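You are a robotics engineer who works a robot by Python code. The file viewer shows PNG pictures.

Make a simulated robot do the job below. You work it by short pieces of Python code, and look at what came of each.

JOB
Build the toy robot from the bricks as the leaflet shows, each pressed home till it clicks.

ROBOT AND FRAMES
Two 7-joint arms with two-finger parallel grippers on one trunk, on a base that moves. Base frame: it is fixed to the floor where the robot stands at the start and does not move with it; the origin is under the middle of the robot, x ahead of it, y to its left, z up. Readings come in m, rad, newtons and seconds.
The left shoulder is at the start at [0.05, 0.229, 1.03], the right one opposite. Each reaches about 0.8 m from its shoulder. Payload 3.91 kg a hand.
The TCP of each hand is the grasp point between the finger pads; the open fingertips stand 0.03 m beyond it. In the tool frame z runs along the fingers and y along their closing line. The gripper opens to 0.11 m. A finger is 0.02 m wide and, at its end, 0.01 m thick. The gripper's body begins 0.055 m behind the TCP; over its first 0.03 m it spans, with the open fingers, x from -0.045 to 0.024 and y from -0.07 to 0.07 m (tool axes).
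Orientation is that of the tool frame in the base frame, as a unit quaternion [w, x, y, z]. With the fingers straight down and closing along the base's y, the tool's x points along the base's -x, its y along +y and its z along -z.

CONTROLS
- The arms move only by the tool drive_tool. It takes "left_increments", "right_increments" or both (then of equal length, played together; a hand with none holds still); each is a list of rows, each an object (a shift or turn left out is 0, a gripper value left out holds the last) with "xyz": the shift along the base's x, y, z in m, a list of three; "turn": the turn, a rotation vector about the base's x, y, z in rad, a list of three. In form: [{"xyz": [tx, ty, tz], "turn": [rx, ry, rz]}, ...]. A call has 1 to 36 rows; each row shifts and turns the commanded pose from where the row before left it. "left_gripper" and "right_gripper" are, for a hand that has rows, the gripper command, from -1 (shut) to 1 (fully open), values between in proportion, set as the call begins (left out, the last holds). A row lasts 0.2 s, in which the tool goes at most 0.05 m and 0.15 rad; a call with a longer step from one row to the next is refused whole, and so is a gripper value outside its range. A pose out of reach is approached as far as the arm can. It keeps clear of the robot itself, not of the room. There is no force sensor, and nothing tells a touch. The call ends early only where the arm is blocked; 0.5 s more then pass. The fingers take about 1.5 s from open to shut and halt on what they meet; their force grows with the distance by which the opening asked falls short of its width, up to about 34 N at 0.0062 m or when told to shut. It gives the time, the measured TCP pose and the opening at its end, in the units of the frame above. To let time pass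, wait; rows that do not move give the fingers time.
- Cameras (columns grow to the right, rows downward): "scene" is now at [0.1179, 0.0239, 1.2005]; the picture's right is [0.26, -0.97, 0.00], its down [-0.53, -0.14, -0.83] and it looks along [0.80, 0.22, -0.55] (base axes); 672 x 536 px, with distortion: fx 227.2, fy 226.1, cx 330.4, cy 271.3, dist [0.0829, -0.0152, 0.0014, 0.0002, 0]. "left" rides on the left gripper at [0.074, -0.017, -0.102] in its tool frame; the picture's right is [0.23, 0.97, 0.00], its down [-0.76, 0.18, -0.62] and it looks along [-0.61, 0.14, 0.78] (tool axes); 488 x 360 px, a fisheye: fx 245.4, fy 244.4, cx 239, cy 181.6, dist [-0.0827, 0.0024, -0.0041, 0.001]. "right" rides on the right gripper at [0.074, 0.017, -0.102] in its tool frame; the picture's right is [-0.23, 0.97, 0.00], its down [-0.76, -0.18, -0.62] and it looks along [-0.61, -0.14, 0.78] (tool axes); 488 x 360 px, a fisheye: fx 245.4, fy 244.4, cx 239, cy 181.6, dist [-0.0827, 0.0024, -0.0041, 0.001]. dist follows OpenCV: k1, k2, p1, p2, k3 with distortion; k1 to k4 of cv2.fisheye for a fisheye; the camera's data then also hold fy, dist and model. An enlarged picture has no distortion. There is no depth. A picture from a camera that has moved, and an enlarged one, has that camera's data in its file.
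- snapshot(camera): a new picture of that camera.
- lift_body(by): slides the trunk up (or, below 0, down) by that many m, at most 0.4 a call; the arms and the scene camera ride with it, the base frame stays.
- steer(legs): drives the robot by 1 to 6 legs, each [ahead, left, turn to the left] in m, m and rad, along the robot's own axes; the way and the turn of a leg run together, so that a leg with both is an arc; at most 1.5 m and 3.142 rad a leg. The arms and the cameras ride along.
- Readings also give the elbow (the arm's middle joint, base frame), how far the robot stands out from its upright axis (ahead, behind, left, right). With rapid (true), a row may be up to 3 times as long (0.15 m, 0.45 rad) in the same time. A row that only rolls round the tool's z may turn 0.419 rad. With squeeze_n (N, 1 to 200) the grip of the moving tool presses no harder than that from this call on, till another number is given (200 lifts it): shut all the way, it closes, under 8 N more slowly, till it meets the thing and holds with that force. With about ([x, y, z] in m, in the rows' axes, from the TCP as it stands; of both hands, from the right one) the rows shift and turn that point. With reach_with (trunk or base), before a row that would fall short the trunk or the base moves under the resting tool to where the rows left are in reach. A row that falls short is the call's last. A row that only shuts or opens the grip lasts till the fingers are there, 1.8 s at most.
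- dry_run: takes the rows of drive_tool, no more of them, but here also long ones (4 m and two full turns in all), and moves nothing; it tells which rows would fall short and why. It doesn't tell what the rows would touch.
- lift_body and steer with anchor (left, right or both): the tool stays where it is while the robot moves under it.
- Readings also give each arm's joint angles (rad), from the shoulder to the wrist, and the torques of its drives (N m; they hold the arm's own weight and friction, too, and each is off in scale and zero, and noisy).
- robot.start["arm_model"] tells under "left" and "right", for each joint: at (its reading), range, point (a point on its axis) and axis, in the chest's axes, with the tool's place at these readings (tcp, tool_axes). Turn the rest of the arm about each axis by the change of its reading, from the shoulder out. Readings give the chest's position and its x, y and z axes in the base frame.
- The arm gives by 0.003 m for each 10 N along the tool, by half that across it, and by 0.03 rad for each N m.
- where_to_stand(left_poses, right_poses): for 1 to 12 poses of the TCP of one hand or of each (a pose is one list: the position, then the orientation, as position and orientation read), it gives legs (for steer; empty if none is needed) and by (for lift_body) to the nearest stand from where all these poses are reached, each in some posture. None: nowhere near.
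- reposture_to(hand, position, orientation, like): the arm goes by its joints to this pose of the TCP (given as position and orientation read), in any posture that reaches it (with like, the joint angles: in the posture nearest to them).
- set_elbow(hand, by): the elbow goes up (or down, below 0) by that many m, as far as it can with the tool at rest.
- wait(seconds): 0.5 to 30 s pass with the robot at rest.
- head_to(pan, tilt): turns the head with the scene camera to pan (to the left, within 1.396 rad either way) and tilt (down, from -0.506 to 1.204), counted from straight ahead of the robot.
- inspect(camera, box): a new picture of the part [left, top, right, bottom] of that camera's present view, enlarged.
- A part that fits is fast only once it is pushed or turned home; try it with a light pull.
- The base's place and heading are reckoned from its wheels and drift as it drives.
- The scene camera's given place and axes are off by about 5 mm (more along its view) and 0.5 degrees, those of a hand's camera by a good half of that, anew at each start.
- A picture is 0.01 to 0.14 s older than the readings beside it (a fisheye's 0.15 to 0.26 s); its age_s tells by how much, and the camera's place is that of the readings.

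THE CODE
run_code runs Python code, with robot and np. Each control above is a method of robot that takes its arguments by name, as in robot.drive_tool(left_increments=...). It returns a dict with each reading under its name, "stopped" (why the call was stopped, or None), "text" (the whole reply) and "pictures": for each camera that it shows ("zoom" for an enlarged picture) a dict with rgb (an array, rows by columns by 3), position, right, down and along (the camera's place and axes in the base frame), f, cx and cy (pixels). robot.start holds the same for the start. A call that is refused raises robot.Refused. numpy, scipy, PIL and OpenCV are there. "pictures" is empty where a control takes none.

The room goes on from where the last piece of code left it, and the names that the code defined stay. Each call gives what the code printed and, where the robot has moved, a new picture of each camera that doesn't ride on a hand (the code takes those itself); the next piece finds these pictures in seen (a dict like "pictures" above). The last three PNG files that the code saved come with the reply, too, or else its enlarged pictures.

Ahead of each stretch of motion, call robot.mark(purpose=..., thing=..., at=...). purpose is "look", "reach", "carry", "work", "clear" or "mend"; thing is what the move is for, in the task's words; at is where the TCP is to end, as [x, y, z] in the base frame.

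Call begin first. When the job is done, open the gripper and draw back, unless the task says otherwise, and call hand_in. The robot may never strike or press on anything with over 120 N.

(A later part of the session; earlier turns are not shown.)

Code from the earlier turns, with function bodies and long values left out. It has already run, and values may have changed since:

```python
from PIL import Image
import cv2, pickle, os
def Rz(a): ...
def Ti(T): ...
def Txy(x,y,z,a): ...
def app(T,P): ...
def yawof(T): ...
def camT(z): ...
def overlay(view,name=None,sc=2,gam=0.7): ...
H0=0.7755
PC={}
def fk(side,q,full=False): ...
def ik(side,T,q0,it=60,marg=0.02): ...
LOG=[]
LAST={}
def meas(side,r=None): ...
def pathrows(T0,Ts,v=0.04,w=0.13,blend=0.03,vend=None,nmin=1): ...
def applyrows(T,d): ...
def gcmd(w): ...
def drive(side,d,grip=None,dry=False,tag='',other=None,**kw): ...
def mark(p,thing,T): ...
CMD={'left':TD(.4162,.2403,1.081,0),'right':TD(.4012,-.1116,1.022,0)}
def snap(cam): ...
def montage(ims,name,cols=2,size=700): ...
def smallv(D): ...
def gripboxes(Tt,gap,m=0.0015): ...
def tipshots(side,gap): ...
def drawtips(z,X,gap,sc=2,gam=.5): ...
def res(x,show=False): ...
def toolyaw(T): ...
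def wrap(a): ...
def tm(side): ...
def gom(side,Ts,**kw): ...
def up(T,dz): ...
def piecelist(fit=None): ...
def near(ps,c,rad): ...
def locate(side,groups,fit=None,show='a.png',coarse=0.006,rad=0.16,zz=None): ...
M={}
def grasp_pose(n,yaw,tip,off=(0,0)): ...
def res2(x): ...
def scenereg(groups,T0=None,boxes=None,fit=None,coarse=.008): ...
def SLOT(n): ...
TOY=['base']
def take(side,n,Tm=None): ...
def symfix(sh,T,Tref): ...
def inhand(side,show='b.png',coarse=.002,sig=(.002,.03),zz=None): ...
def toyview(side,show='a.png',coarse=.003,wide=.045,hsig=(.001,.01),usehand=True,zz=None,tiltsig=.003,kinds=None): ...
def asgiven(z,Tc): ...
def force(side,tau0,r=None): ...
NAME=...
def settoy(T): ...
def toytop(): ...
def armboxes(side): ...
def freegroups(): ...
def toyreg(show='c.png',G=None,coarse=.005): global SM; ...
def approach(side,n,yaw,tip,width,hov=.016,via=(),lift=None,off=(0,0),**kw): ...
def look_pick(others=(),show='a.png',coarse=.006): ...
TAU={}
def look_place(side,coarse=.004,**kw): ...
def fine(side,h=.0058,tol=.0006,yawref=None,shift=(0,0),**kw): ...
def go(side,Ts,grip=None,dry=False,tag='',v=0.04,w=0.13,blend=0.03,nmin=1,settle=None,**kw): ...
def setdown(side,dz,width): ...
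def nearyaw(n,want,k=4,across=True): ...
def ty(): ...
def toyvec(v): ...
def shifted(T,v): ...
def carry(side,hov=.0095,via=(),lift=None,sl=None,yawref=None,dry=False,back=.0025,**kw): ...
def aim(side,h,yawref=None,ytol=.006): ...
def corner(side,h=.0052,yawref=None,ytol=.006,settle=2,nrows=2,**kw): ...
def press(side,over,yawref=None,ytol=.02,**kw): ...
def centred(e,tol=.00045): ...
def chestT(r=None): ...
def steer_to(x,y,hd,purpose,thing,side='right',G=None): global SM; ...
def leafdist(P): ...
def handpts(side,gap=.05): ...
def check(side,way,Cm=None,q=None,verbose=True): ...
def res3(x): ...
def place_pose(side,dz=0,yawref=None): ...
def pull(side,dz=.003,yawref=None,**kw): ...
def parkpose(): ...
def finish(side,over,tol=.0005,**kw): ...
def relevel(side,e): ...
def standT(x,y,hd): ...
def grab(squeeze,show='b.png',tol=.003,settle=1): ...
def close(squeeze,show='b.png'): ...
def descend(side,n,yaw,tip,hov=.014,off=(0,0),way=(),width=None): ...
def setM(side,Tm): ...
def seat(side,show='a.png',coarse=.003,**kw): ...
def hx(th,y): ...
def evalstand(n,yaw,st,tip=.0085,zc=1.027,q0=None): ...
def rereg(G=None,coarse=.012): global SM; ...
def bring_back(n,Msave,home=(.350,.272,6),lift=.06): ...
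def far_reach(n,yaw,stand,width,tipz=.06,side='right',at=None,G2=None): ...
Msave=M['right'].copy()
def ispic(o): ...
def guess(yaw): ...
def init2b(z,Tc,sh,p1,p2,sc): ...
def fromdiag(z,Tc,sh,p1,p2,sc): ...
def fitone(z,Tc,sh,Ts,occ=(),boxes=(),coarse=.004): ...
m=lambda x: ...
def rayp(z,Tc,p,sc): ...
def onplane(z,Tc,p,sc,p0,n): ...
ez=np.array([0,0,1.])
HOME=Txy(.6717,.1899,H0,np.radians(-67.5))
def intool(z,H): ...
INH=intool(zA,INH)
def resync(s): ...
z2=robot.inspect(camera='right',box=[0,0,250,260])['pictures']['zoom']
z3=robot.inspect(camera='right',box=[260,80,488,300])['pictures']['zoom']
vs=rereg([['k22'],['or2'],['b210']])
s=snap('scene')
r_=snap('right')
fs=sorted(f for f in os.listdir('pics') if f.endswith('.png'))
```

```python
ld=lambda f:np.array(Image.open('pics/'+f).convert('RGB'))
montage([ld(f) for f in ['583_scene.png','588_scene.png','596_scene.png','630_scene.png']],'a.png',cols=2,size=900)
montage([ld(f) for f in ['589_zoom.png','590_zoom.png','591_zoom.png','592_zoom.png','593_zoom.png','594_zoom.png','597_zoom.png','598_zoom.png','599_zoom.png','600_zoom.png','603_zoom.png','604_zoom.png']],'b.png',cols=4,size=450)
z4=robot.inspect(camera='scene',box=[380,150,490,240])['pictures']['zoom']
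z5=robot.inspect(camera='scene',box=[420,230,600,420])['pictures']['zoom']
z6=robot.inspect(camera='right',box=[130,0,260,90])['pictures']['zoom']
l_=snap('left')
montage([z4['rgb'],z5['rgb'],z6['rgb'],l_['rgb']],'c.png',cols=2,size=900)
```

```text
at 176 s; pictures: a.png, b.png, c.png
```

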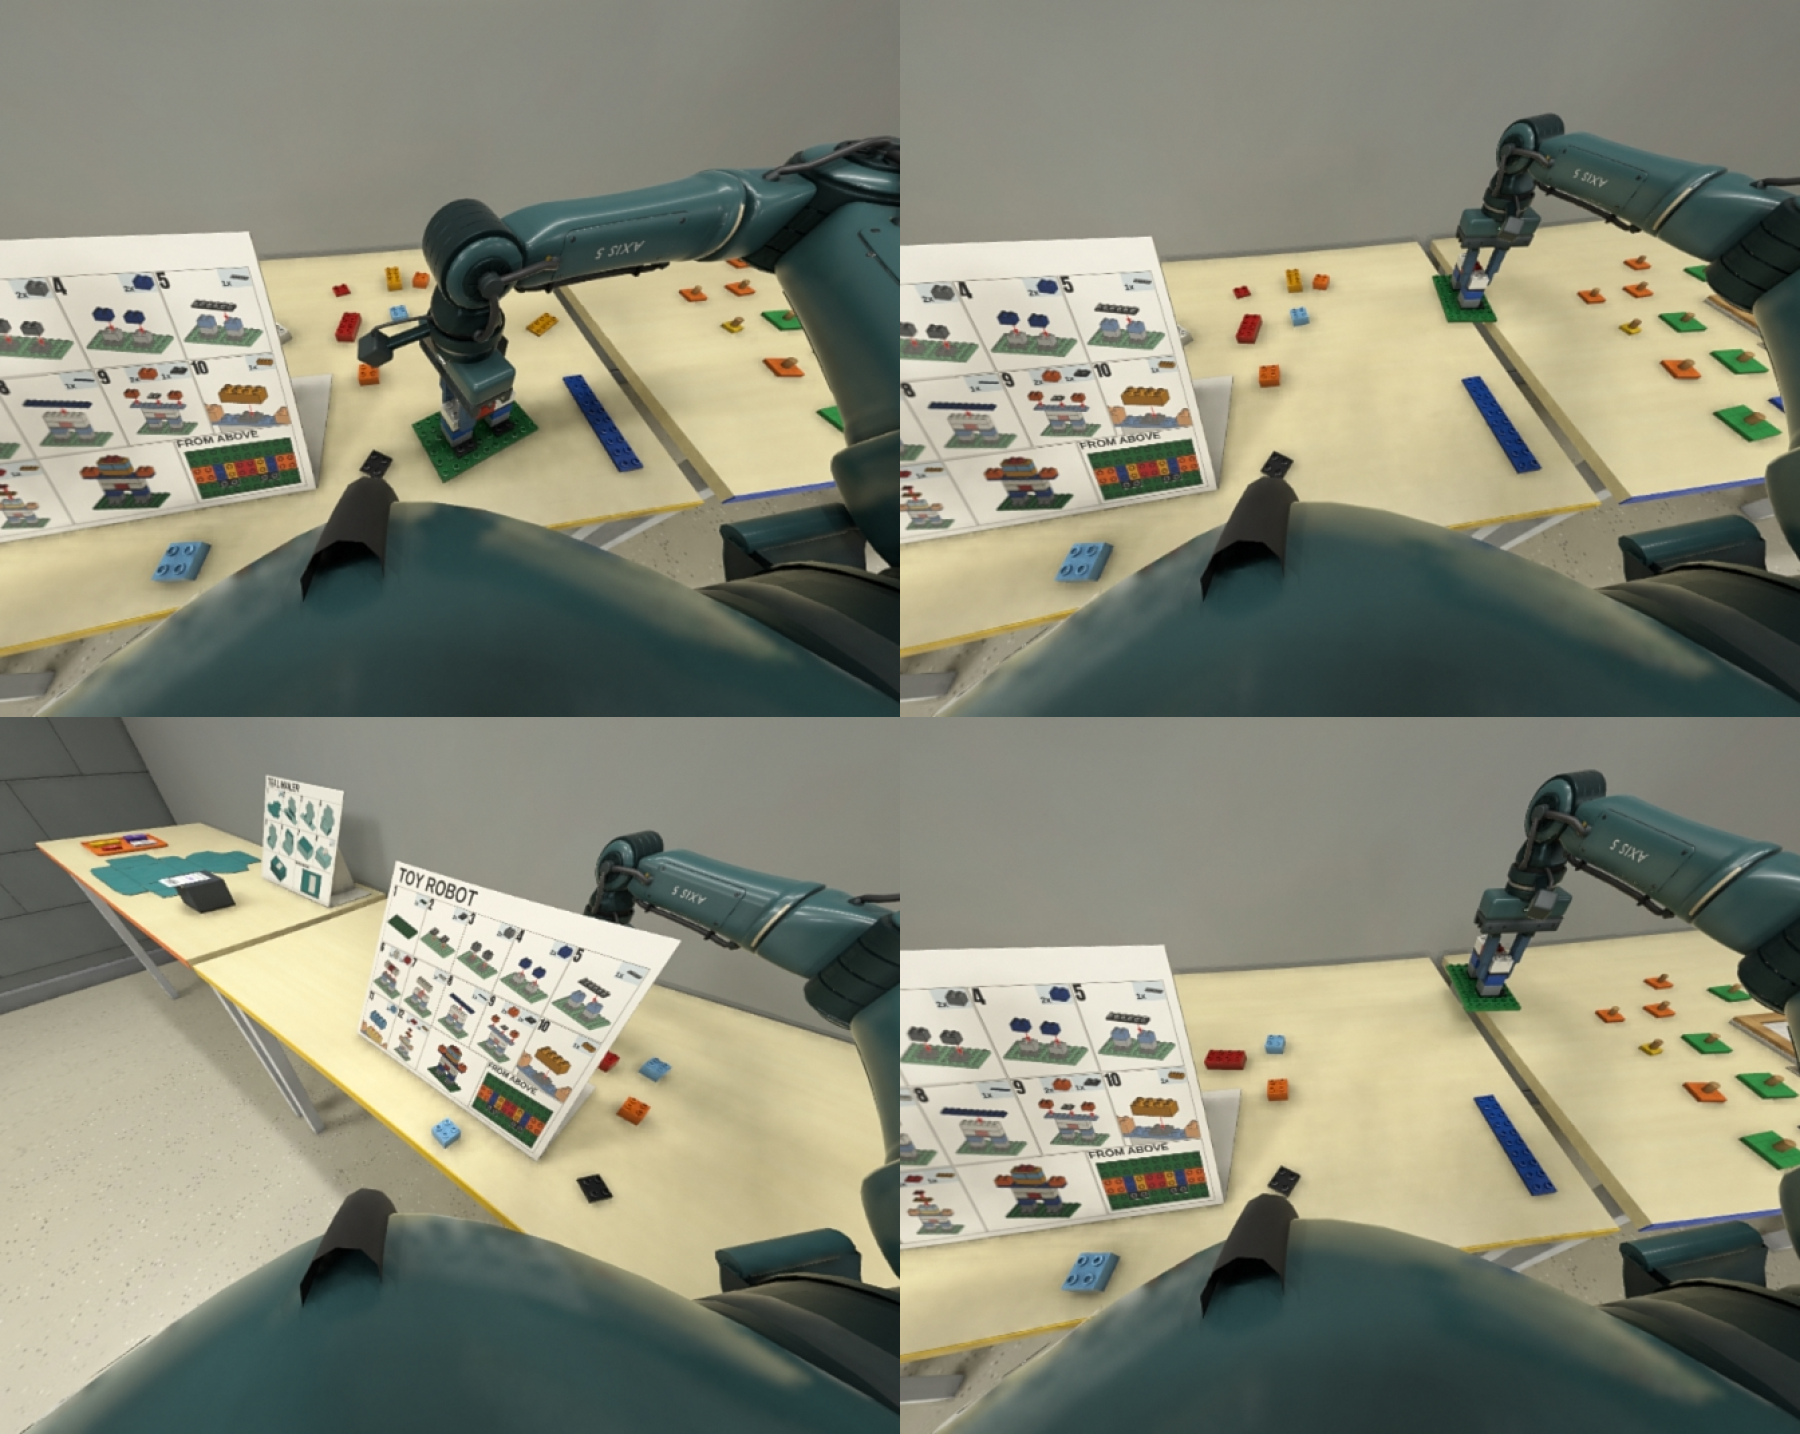

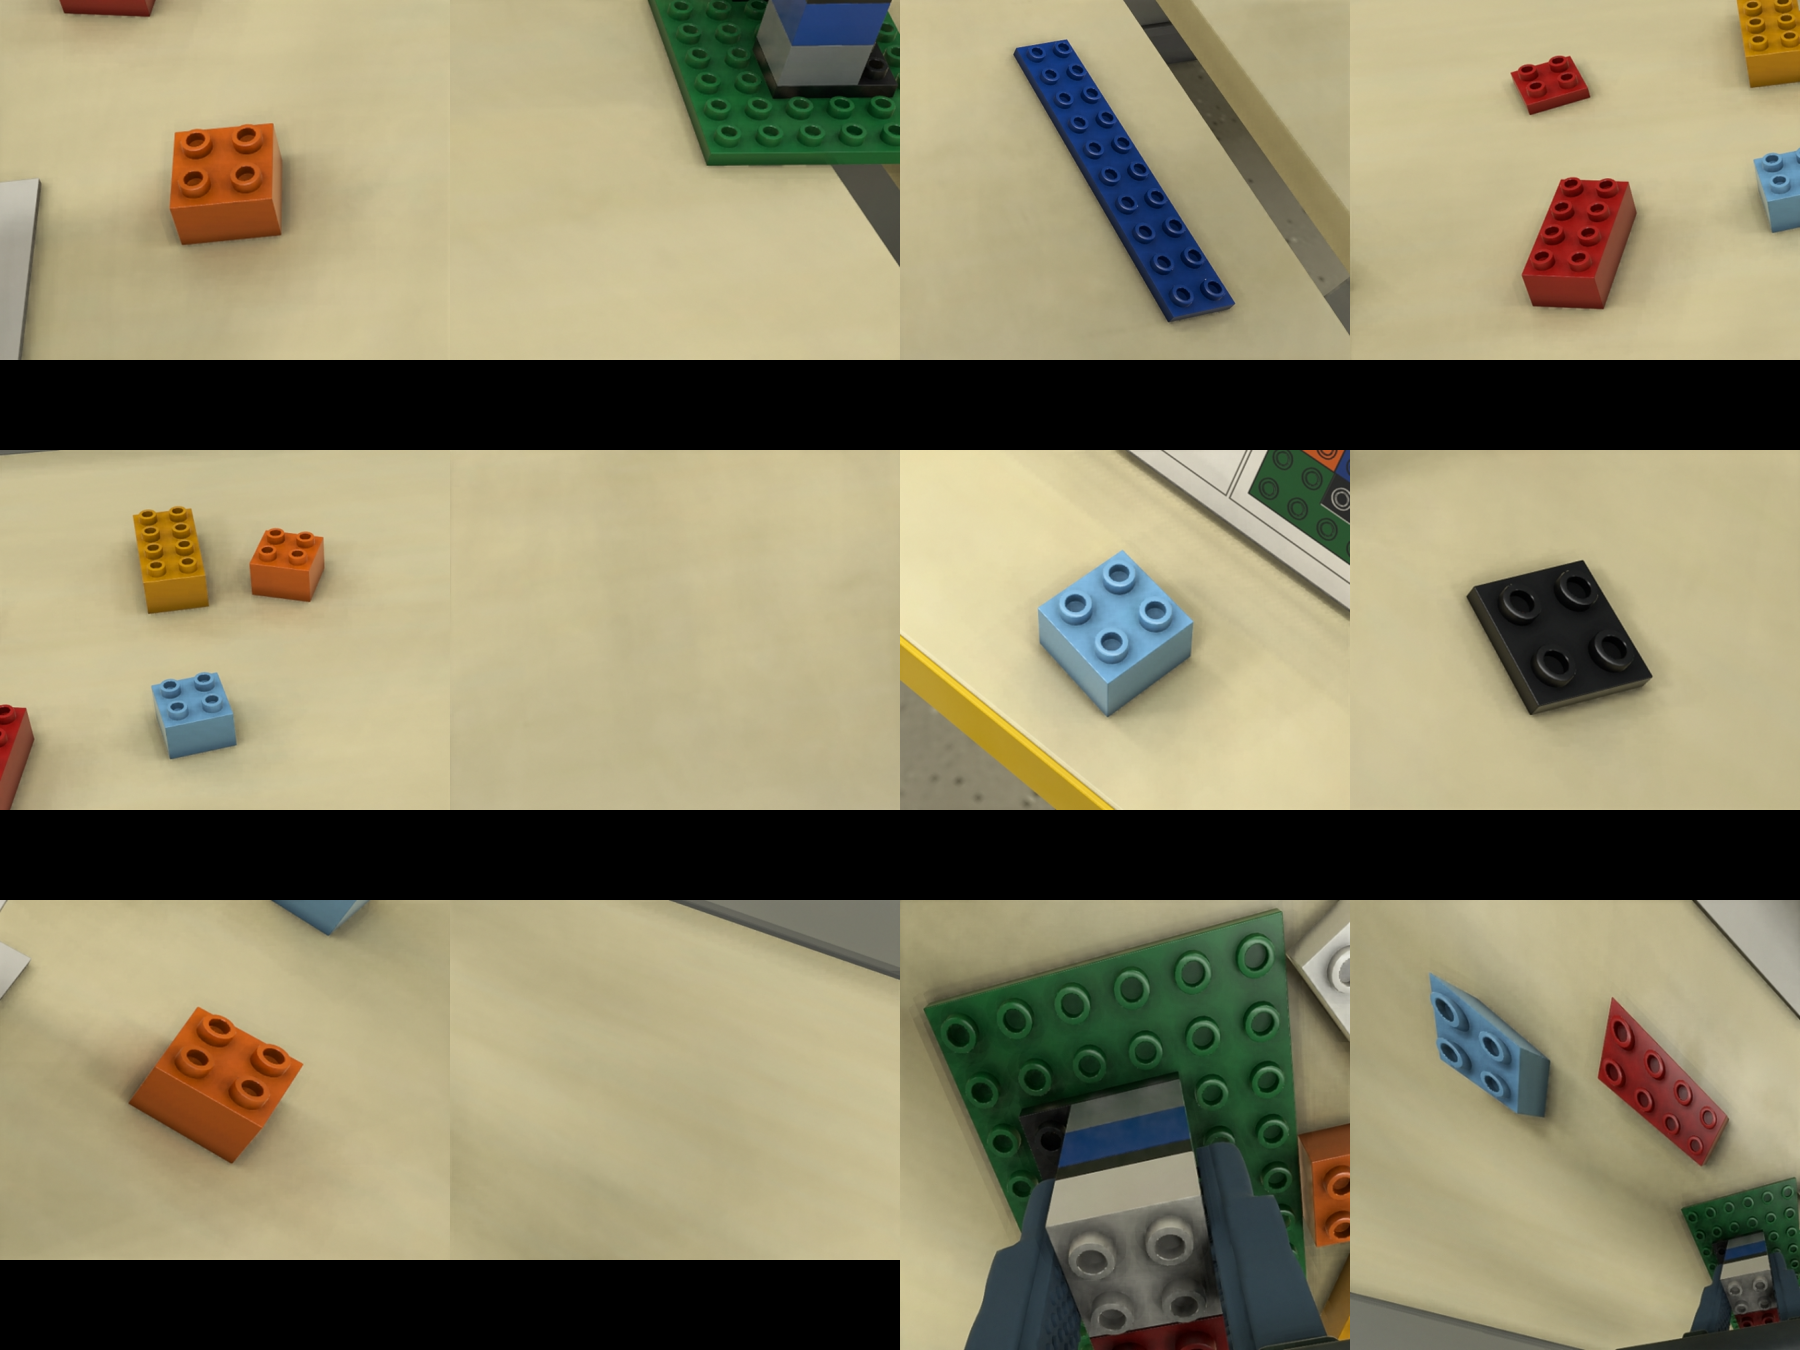

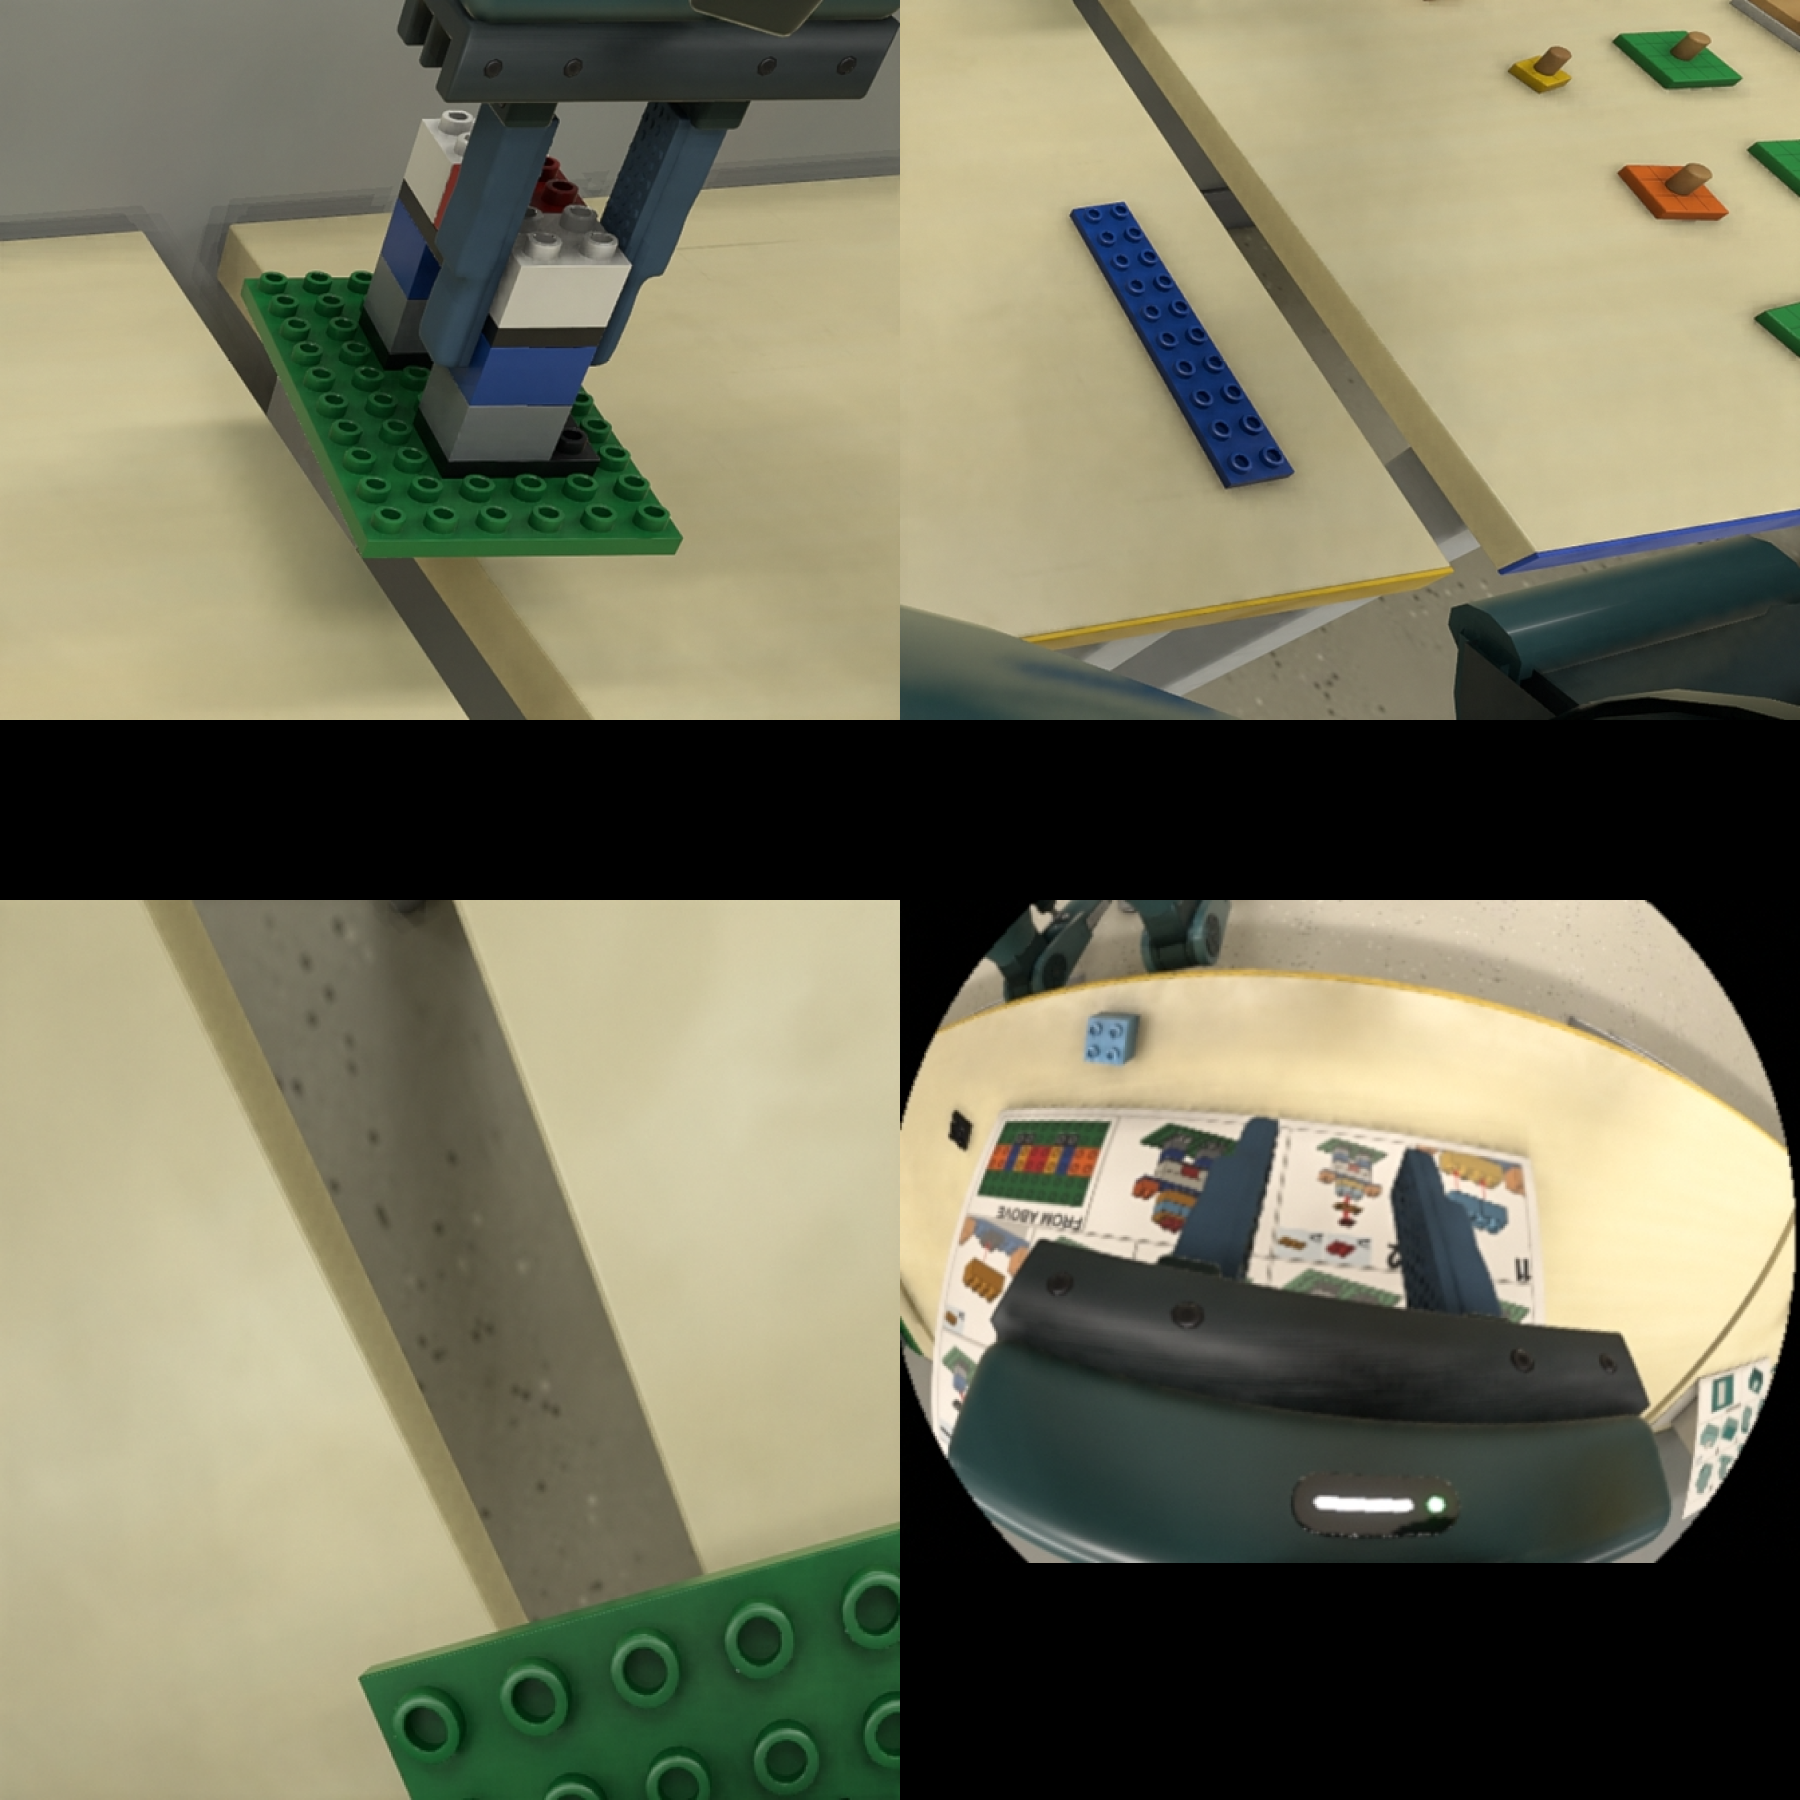

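```python
Tc6=Ti(M['right'])@camT(z6)
for p in [(190,0),(455,0),(403,5),(530,720),(705,675)]: print(p,np.round(onplane(z6,Tc6,p,900/488,[0,0,0],ez),3),np.round(onplane(z6,Tc6,p,900/488,[0,0,H0],ez),3))
print(Tc6[:3,3])
G=HOME@Ti(INH);print(G,np.degrees(toolyaw(G)))
T0=tm('right');print(T0,np.degrees(toolyaw(T0)))
way=[up(G,T0[2,3]-G[2,3]-.02),up(G,.008)]
d1=pathrows(CMD['right'],[M['right']@T for T in way],v=.037,blend=.03)
rows=np.vstack([d1,[0,0,-.002,0,0,0],np.zeros((2,6))])
drive('right',rows,dry=True);check('right',way)
```

```text
(190, 0) [ 0.573 -0.297  0.   ] [ 0.802 -0.088  0.776]
(455, 0) [ 0.622 -0.146  0.   ] [ 0.814 -0.053  0.776]
(403, 5) [ 0.614 -0.177  0.   ] [ 0.812 -0.06   0.776]
(530, 720) [ 0.986 -0.272  0.   ] [ 0.898 -0.082  0.776]
(705, 675) [ 0.999 -0.125  0.   ] [ 0.901 -0.048  0.776]
[ 0.8717 -0.0253  1.0098]
[[-0.3812  0.9245  0.0058  0.66  ]
 [ 0.9243  0.3812 -0.0155  0.2183]
 [-0.0165 -0.0005 -0.9999  0.8463]
 [ 0.      0.      0.      1.    ]] -67.5897911983755
[[-0.9963  0.0857  0.      0.944 ]
 [ 0.0857  0.9963 -0.     -0.0502]
 [ 0.      0.     -1.      0.9077]
 [ 0.      0.      0.      1.    ]] -4.918415959600949
dry 16 every row is in reach
room {'upper': 0.392, 'fore': 0.161, 'wrist': 0.146, 'hand': 0.085} ik err 0.0 q [ 1.6   0.59 -1.53  2.28 -1.52  1.61 -0.17] elbow [ 0.7054 -0.0757  1.0357] reach 0.292
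at 176 s; pictures: scene
```

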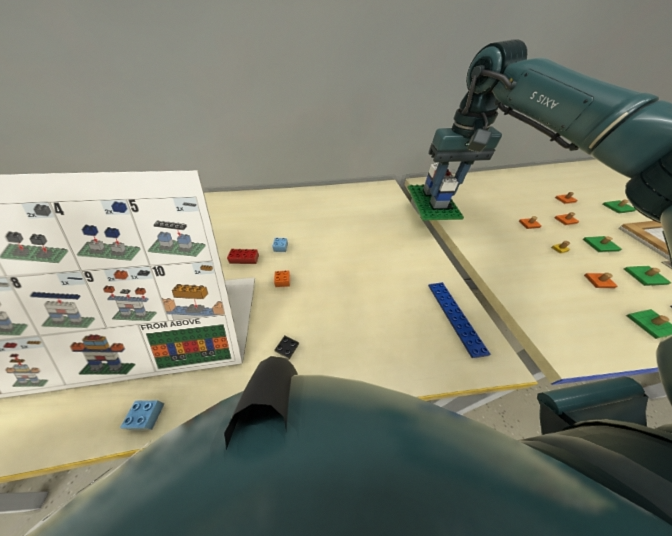

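```python
mark('mend',NAME['base'],M['right']@G)
r=drive('right',rows,tag='carry build');TAU['right']=np.array(r['right_joint torques'])
PC['ypl']['held']=True
Tm,zz=locate('right',[['k22'],['or2']],fit=['k22','or2'],rad=.25,show='b.png')
zA=robot.inspect(camera='right',box=[150,20,330,230])['pictures']['zoom'];zA['cam']='right'
INH=intool(zA,INH);Bh=Tm@INH;print(Bh,np.degrees(yawof(Bh)));print('corner heights',(app(Bh,[[i*.08,j*.048,0] for i in(-1,1) for j in(-1,1)])[:,2]-H0)*1e3)
```

```text
carry build t 179.2 cmd [0.6576 0.2142 0.857 ] meas-cmd mm [-0.   1.6 -0.8] mrad [-1.8 -1.9  5.2] gap 0.0312
locate: map-pred mm [1.02 2.13 0.78] mrad [-0.3  0.   6.1] sd [0.2  0.18 0.37 2.17 2.47 0.47] 406 0.22 0.89 tips above table 47.6
[ 0.01 -0.02  0.08 -0.28 -0.25  0.56] 1482 0.28 0.94
[[ 0.3889  0.9213  0.0002  0.6729]
 [-0.9213  0.3889  0.0007  0.1921]
 [ 0.0005 -0.0004  1.      0.7824]
 [ 0.      0.      0.      1.    ]] -67.11659905696594
corner heights [6.844  6.8021 6.9318 6.8899]
at 179 s; pictures: scene, b.png, a.png
```

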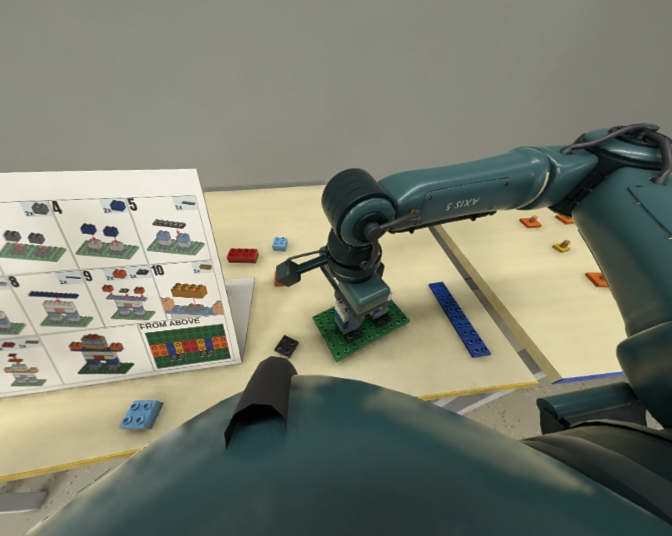

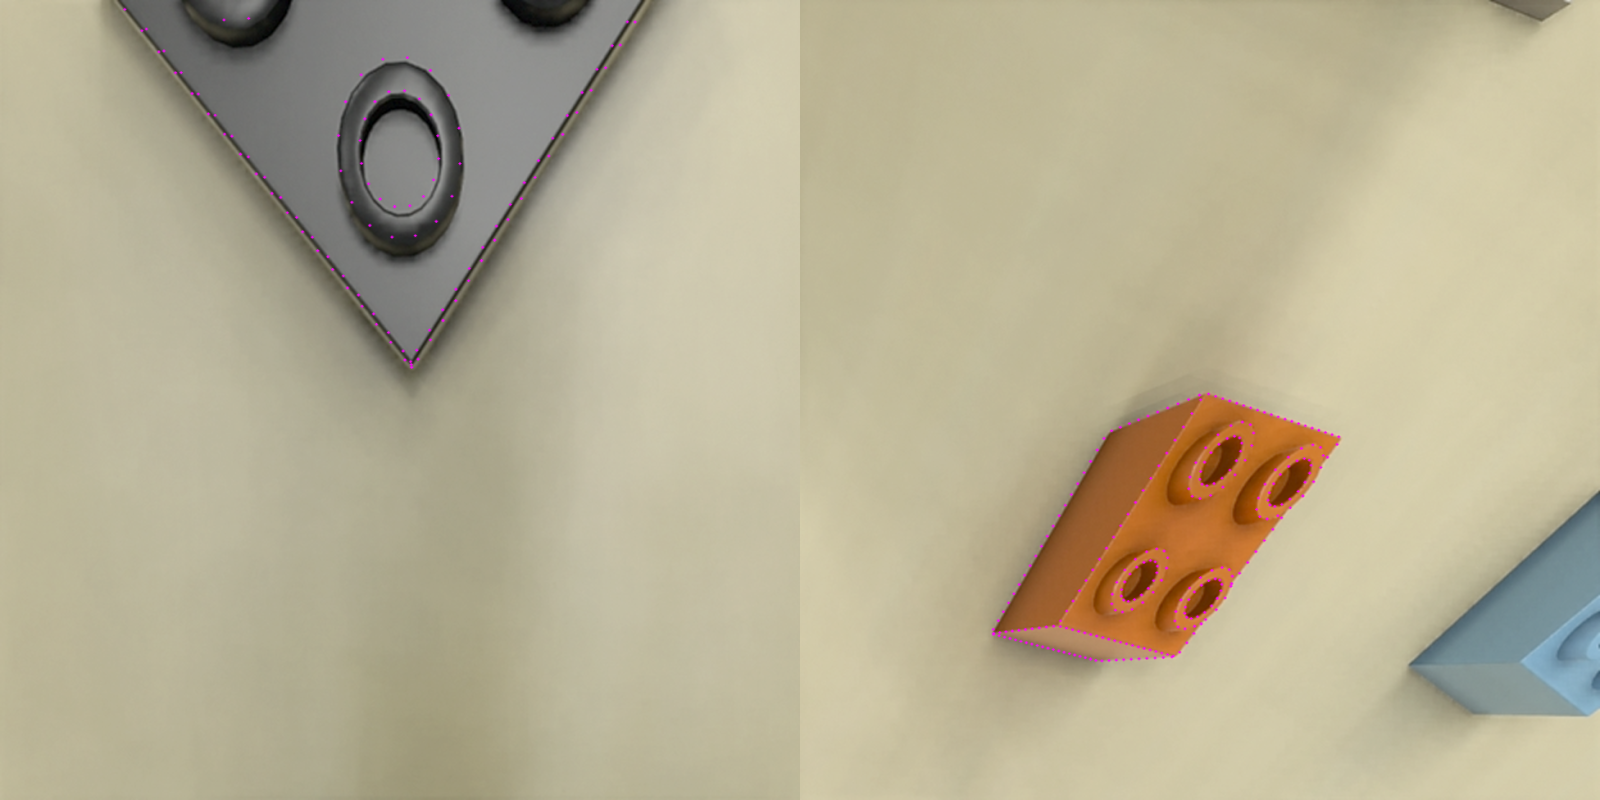

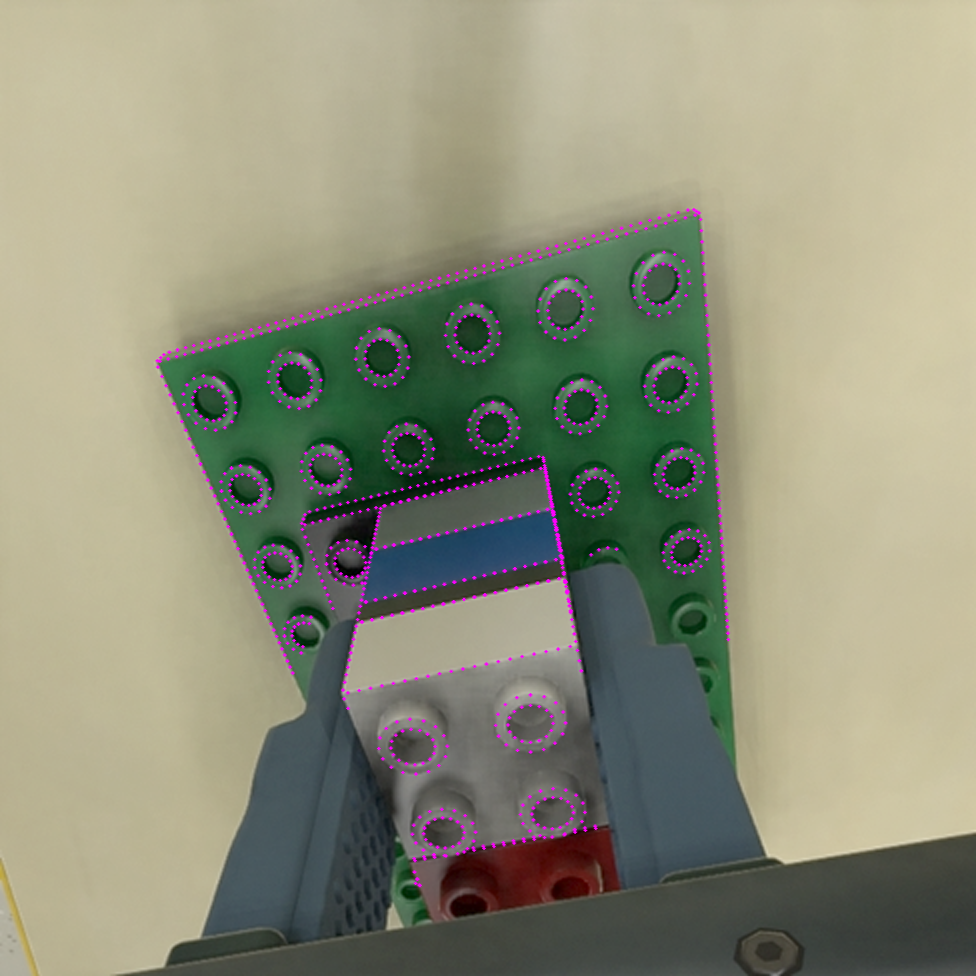

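```python
mark('mend',NAME['base'],up(CMD['right'],-.007))
rows=np.zeros((4,6));rows[:3,2]=[-.0035,-.0025,-.0012]
r=drive('right',rows,tag='set build down');print(force('right',TAU['right']))
mark('clear',NAME['base'],up(CMD['right'],.06))
r=drive('right',np.zeros((1,6)),grip=gcmd(.046),tag='open')
for n in TOY: PC[n]['held']=False
settoy(Txy(Bh[0,3],Bh[1,3],H0,yawof(Bh)))
Tm,zz=locate('right',[['base'],['white2','blue2','greyF','k23a']],fit=TOY,rad=.25,show='b.png',coarse=.003)
```

```text
set build down t 180.1 cmd [0.6576 0.2142 0.8498] meas-cmd mm [-0.3  1.9  0.9] mrad [ 1.  -1.4 -0.9] gap 0.0312
(1.0, array([-0.2, -0.4,  1.2]))
open t 180.9 cmd [0.6576 0.2142 0.8498] meas-cmd mm [-0.2  1.9  0.9] mrad [ 3.8 -0.9 -9.8] gap 0.046
locate: map-pred mm [ 0.01 -0.25  0.31] mrad [-1.9 -3.2 -5. ] sd [0.04 0.02 0.05 0.42 0.47 0.37] 3527 0.38 0.9 tips above table 40.7
at 181 s; pictures: scene, b.png
```

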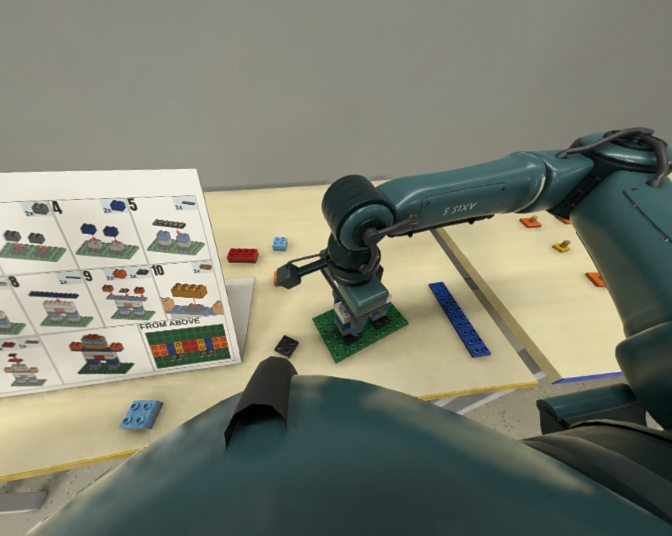

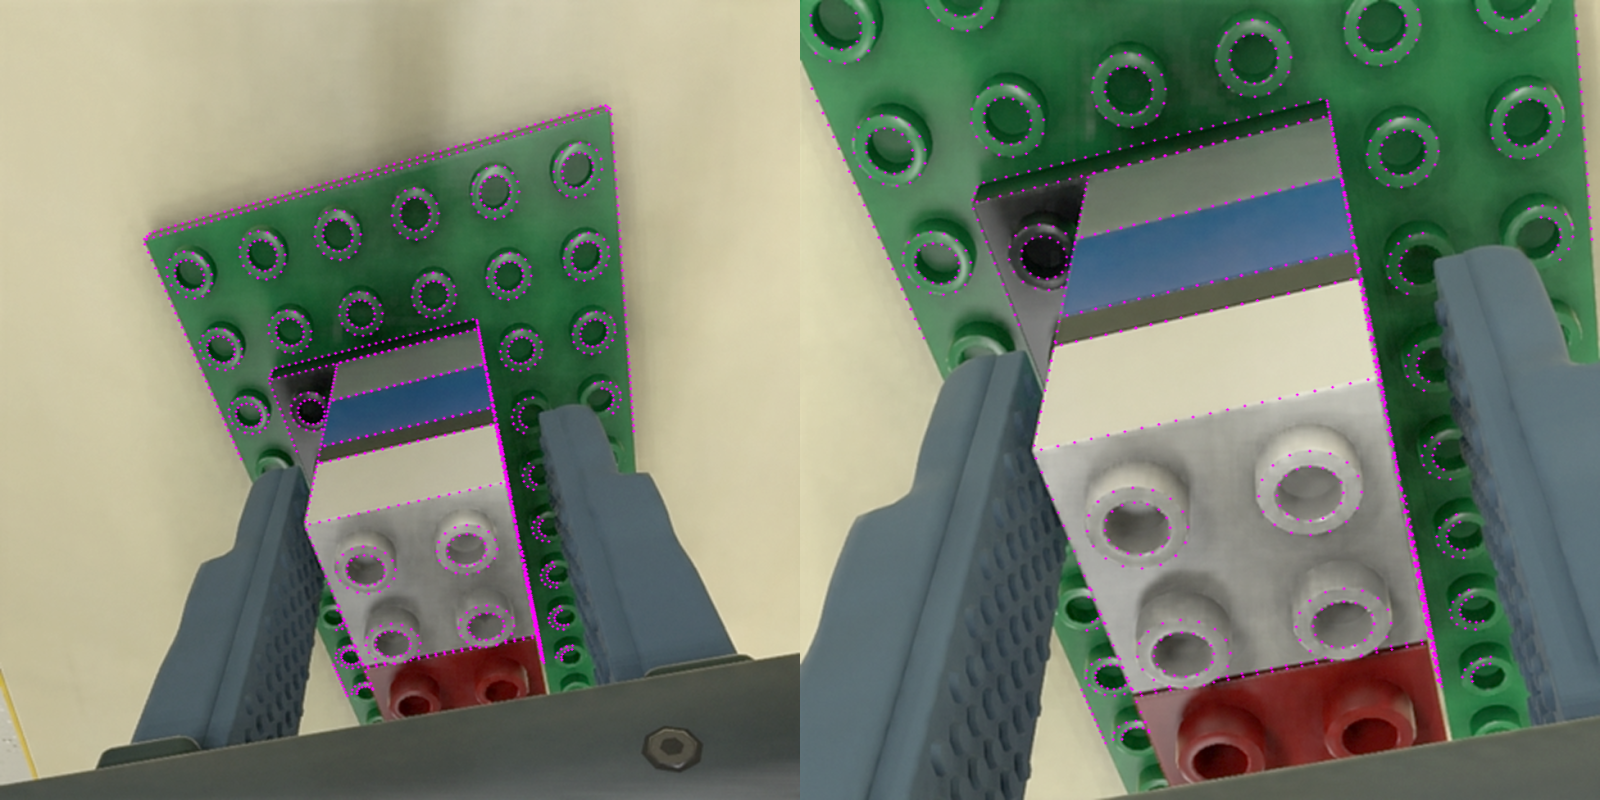

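```python
def armroom(side,Cm,q):
    Tt,p,a=fk(side,q,True);T=Cm@Tt;p=app(Cm,p);s=np.linspace(0,1,14)[:,None];o={}
    for nm,P,rad in(('upper',p[1]+s*(p[3]-p[1]),.06),('fore',p[3]+s*(p[5]-p[3]),.05),('wrist',p[5]+s*(app(T,[0,0,-.11])-p[5]),.045),('hand',app(T,handpts(side)),0)):
        o[nm]=leafdist(P).min()-rad
    return o,p
def follow(side,Cm,q,way):
    T=Cm@fk(side,q);qs=[];w=0
    for r in pathrows(T,way,v=.02,w=.1,blend=.02):
        T=applyrows(T,[r]);q,e=ik(side,Ti(Cm)@T,q);w=max(w,e);qs.append(q)
    return qs,w
def arcT(C0,C1,s):
    D=Ti(C0)@C1;a=yawof(D);Vf=lambda a:np.eye(2) if abs(a)<1e-6 else np.array([[np.sin(a),np.cos(a)-1],[1-np.cos(a),np.sin(a)]])/a
    d=Vf(a*s)@np.linalg.solve(Vf(a),D[:2,3])*s;return C0@Txy(d[0],d[1],0,a*s)
def chestm(side='right'):
    Cm=Ti(M[side])@chestT();Cm[2,3]=LAST['chest position'][2]-.0035;return Cm
def plan(n,yaw,st,dz,tip,tipz=.06,G=None,q=None,C0=None):
    C0=up(chestm() if C0 is None else C0,dz);C1=standT(*st);C1[2,3]=C0[2,3];q=np.array(LAST['right_joint angles'] if q is None else q)
    G=grasp_pose(n,yaw,tip) if G is None else G;W=C0@Ti(C1)@up(G,tipz-tip)
    qs,w=follow('right',C0,q,[W]);rooms=[armroom('right',arcT(C0,C1,s),qs[-1])[0] for s in np.linspace(0,1,11)]
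    q2,w2=follow('right',C1,qs[-1],[G]);rooms+=[armroom('right',C1,q)[0] for q in q2];p=armroom('right',C1,q2[-1])[1]
    print(n,round(np.degrees(yaw)),np.round(st,3),dz,{k:round(min(r[k] for r in rooms),3) for k in rooms[0]},'err',round(max(w,w2),4),'q',np.round(q2[-1],2),'elbow',np.round(p[3],3),'reach',round(np.linalg.norm(p[5]-p[1]),3),'W',np.round(W[:3,3],3),round(np.degrees(toolyaw(W))))
for n,yaw,tip in(('w26',-103.9,.02),('or1',-45.2,.0085),('yel',22.7,.0085)):
    for dz in(0,.12,.2):
        for hd,y in((55,.33),(61,.34),(65,.38),(55,.42)):
            plan(n,np.radians(yaw),(hx(hd,y),y,hd),dz,tip)
```

```text
49  0.866] -159
w26 -104 [ 0.29  0.38 65.  ] 0.12 {'upper': np.float64(0.071), 'fore': np.float64(0.032), 'wrist': np.float64(0.058), 'hand': np.float64(0.049)} err 0.0 q [ 1.32  1.26 -1.66  1.6  -1.66  1.24  0.17] elbow [0.827 0.307 1.115] reach 0.453 W [ 0.825 -0.109  0.866] -163
w26 -104 [ 0.292  0.42  55.   ] 0.12 {'upper': np.float64(0.067), 'fore': np.float64(0.023), 'wrist': np.float64(0.058), 'hand': np.float64(0.049)} err 0.0 q [ 1.32  1.09 -1.64  1.56 -1.69  1.28  0.13] elbow [0.815 0.306 1.104] reach 0.461 W [ 0.854 -0.045  0.866] -153
w26 -104 [ 0.296  0.33  55.   ] 0.2 {'upper': np.float64(0.076), 'fore': np.float64(0.024), 'wrist': np.float64(0.058), 'hand': np.float64(0.049)} err 0.0 q [ 1.2   0.71 -1.63  1.11 -1.7   1.17  0.06] elbow [0.798 0.321 1.134] reach 0.54 W [0.919 0.018 0.866] -153
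w26 -104 [ 0.293  0.34  61.   ] 0.2 {'upper': np.float64(0.088), 'fore': np.float64(0.033), 'wrist': np.float64(0.058), 'hand': np.float64(0.049)} err 0.0 q [ 1.18  0.92 -1.65  1.27 -1.69  1.13  0.12] elbow [0.814 0.323 1.146] reach 0.516 W [ 0.882 -0.049  0.866] -159
w26 -104 [ 0.29  0.38 65.  ] 0.2 {'upper': np.float64(0.099), 'fore': np.float64(0.04), 'wrist': np.float64(0.058), 'hand': np.float64(0.049)} err 0.0 q [ 1.17  1.15 -1.71  1.45 -1.69  1.05  0.15] elbow [0.824 0.332 1.166] reach 0.482 W [ 0.825 -0.109  0.866] -163
w26 -104 [ 0.292  0.42  55.   ] 0.2 {'upper': np.float64(0.089), 'fore': np.float64(0.033), 'wrist': np.float64(0.058), 'hand': np.float64(0.049)} err 0.0 q [ 1.18  0.99 -1.68  1.41 -1.73  1.11  0.1 ] elbow [0.81  0.327 1.152] reach 0.49 W [ 0.854 -0.045  0.866] -153
or1 -45 [ 0.296  0.33  55.   ] 0 {'upper': np.float64(0.048), 'fore': np.float64(0.025), 'wrist': np.float64(0.099), 'hand': np.float64(0.064)} err 0.0 q [ 1.52  0.79 -1.55  1.15 -1.6   1.54 -1.03] elbow [0.815 0.312 1.014] reach 0.534 W [ 0.952 -0.007  0.865] -94
or1 -45 [ 0.293  0.34  61.   ] 0 {'upper': np.float64(0.05), 'fore': np.float64(0.033), 'wrist': np.float64(0.099), 'hand': np.float64(0.064)} err 0.0 q [ 1.52  1.01 -1.55  1.31 -1.59  1.53 -0.99] elbow [0.826 0.309 1.015] reach 0.509 W [ 0.913 -0.077  0.865] -100
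or1 -45 [ 0.29  0.38 65.  ] 0 {'upper': np.float64(0.04), 'fore': np.float64(0.035), 'wrist': np.float64(0.099), 'hand': np.float64(0.064)} err 0.0 q [ 1.51  1.26 -1.56  1.5  -1.59  1.52 -0.98] elbow [0.829 0.308 1.019] reach 0.474 W [ 0.854 -0.139  0.865] -104
or1 -45 [ 0.292  0.42  55.   ] 0 {'upper': np.float64(0.038), 'fore': np.float64(0.027), 'wrist': np.float64(0.099), 'hand': np.float64(0.064)} err 0.0 q [ 1.51  1.08 -1.56  1.46 -1.59  1.53 -1.02] elbow [0.818 0.311 1.016] reach 0.482 W [ 0.888 -0.07   0.865] -94
or1 -45 [ 0.296  0.33  55.   ] 0.12 {'upper': np.float64(0.044), 'fore': np.float64(0.019), 'wrist': np.float64(0.099), 'hand': np.float64(0.064)} err 0.0 q [ 1.33  0.72 -1.61  1.02 -1.62  1.3  -1.08] elbow [0.805 0.327 1.084] reach 0.552 W [ 0.952 -0.007  0.865] -94
or1 -45 [ 0.293  0.34  61.   ] 0.12 {'upper': np.float64(0.053), 'fore': np.float64(0.032), 'wrist': np.float64(0.099), 'hand': np.float64(0.064)} err 0.0 q [ 1.31  0.94 -1.63  1.19 -1.62  1.27 -1.03] elbow [0.819 0.325 1.094] reach 0.527 W [ 0.913 -0.077  0.865] -100
or1 -45 [ 0.29  0.38 65.  ] 0.12 {'upper': np.float64(0.055), 'fore': np.float64(0.041), 'wrist': np.float64(0.099), 'hand': np.float64(0.064)} err 0.0 q [ 1.31  1.19 -1.67  1.39 -1.61  1.22 -1.  ] elbow [0.827 0.327 1.108] reach 0.494 W [ 0.854 -0.139  0.865] -104
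or1 -45 [ 0.292  0.42  55.   ] 0.12 {'upper': np.float64(0.049), 'fore': np.float64(0.03), 'wrist': np.float64(0.099), 'hand': np.float64(0.064)} err 0.0 q [ 1.32  1.01 -1.65  1.35 -1.64  1.26 -1.04] elbow [0.815 0.328 1.098] reach 0.502 W [ 0.888 -0.07   0.865] -94
or1 -45 [ 0.296  0.33  55.   ] 0.2 {'upper': np.float64(0.048), 'fore': np.float64(0.023), 'wrist': np.float64(0.099), 'hand': np.float64(0.064)} err 0.0 q [ 1.19  0.6  -1.63  0.8  -1.61  1.16 -1.17] elbow [0.785 0.352 1.125] reach 0.577 W [ 0.952 -0.007  0.865] -94
or1 -45 [ 0.293  0.34  61.   ] 0.2 {'upper': np.float64(0.064), 'fore': np.float64(0.039), 'wrist': np.float64(0.099), 'hand': np.float64(0.064)} err 0.0 q [ 1.18  0.83 -1.66  1.   -1.6   1.11 -1.1 ] elbow [0.806 0.348 1.138] reach 0.554 W [ 0.913 -0.077  0.865] -100
or1 -45 [ 0.29  0.38 65.  ] 0.2 {'upper': np.float64(0.081), 'fore': np.float64(0.055), 'wrist': np.float64(0.099), 'hand': np.float64(0.064)} err 0.0 q [ 1.16  1.07 -1.71  1.22 -1.59  1.04 -1.05] elbow [0.821 0.354 1.157] reach 0.522 W [ 0.854 -0.139  0.865] -104
or1 -45 [ 0.292  0.42  55.   ] 0.2 {'upper': np.float64(0.068), 'fore': np.float64(0.043), 'wrist': np.float64(0.099), 'hand': np.float64(0.064)} err 0.0 q [ 1.18  0.91 -1.69  1.17 -1.64  1.09 -1.1 ] elbow [0.807 0.352 1.144] reach 0.53 W [ 0.888 -0.07   0.865] -94
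yel 23 [ 0.296  0.33  55.   ] 0 {'upper': np.float64(-0.021), 'fore': np.float64(-0.016), 'wrist': np.float64(0.129), 'hand': np.float64(0.057)} err 0.0 q [ 1.53  0.56 -1.55  0.72 -1.6   1.54 -2.41] elbow [0.79  0.379 1.013] reach 0.585 W [ 1.004 -0.     0.865] -26
yel 23 [ 0.293  0.34  61.   ] 0 {'upper': np.float64(-0.004), 'fore': np.float64(0.008), 'wrist': np.float64(0.129), 'hand': np.float64(0.057)} err 0.0 q [ 1.52  0.82 -1.54  0.97 -1.59  1.54 -2.33] elbow [0.813 0.368 1.014] reach 0.559 W [ 0.966 -0.076  0.865] -32
yel 23 [ 0.29  0.38 65.  ] 0 {'upper': np.float64(-0.002), 'fore': np.float64(0.023), 'wrist': np.float64(0.129), 'hand': np.float64(0.057)} err 0.0 q [ 1.51  1.09 -1.54  1.22 -1.59  1.53 -2.27] elbow [0.828 0.362 1.016] reach 0.523 W [ 0.907 -0.141  0.865] -36
yel 23 [ 0.292  0.42  55.   ] 0 {'upper': np.float64(-0.008), 'fore': np.float64(0.011), 'wrist': np.float64(0.129), 'hand': np.float64(0.057)} err 0.0 q [ 1.51  0.91 -1.54  1.17 -1.6   1.54 -2.31] elbow [0.816 0.366 1.014] reach 0.531 W [ 0.94  -0.063  0.865] -26
yel 23 [ 0.296  0.33  55.   ] 0.12 {'upper': np.float64(-0.02), 'fore': np.float64(-0.015), 'wrist': np.float64(0.129), 'hand': np.float64(0.057)} err 0.0 q [ 1.33  0.44 -1.58  0.5  -1.57  1.33 -2.52] elbow [0.767 0.404 1.077] reach 0.601 W [ 1.004 -0.     0.865] -26
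yel 23 [ 0.293  0.34  61.   ] 0.12 {'upper': np.float64(0.002), 'fore': np.float64(0.008), 'wrist': np.float64(0.129), 'hand': np.float64(0.057)} err 0.0 q [ 1.32  0.73 -1.6   0.81 -1.57  1.3  -2.39] elbow [0.8   0.386 1.085] reach 0.576 W [ 0.966 -0.076  0.865] -32
yel 23 [ 0.29  0.38 65.  ] 0.12 {'upper': np.float64(0.019), 'fore': np.float64(0.031), 'wrist': np.float64(0.129), 'hand': np.float64(0.057)} err 0.0 q [ 1.31  1.01 -1.64  1.1  -1.56  1.25 -2.31] elbow [0.822 0.38  1.098] reach 0.541 W [ 0.907 -0.141  0.865] -36
yel 23 [ 0.292  0.42  55.   ] 0.12 {'upper': np.float64(0.007), 'fore': np.float64(0.017), 'wrist': np.float64(0.129), 'hand': np.float64(0.057)} err 0.0 q [ 1.33  0.83 -1.63  1.04 -1.6   1.28 -2.36] elbow [0.809 0.383 1.09 ] reach 0.549 W [ 0.94  -0.063  0.865] -26
yel 23 [ 0.296  0.33  55.   ] 0.2 {'upper': np.float64(0.025), 'fore': np.float64(0.008), 'wrist': np.float64(0.119), 'hand': np.float64(0.057)} err 0.0148 q [ 1.22  0.36 -1.71  0.35 -1.43  1.17 -2.59] elbow [0.747 0.415 1.12 ] reach 0.608 W [ 1.004 -0.     0.865] -26
yel 23 [ 0.293  0.34  61.   ] 0.2 {'upper': np.float64(0.023), 'fore': np.float64(0.019), 'wrist': np.float64(0.129), 'hand': np.float64(0.057)} err 0.0 q [ 1.18  0.57 -1.61  0.51 -1.51  1.16 -2.54] elbow [0.77  0.42  1.121] reach 0.601 W [ 0.966 -0.076  0.865] -32
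yel 23 [ 0.29  0.38 65.  ] 0.2 {'upper': np.float64(0.05), 'fore': np.float64(0.049), 'wrist': np.float64(0.129), 'hand': np.float64(0.057)} err 0.0 q [ 1.17  0.89 -1.67  0.9  -1.51  1.09 -2.4 ] elbow [0.808 0.407 1.141] reach 0.567 W [ 0.907 -0.141  0.865] -36
yel 23 [ 0.292  0.42  55.   ] 0.2 {'upper': np.float64(0.036), 'fore': np.float64(0.036), 'wrist': np.float64(0.129), 'hand': np.float64(0.057)} err 0.0 q [ 1.19  0.71 -1.66  0.83 -1.56  1.13 -2.45] elbow [0.793 0.41  1.132] reach 0.575 W [ 0.94  -0.063  0.865] -26
at 181 s; pictures: none, as the robot has not moved
```

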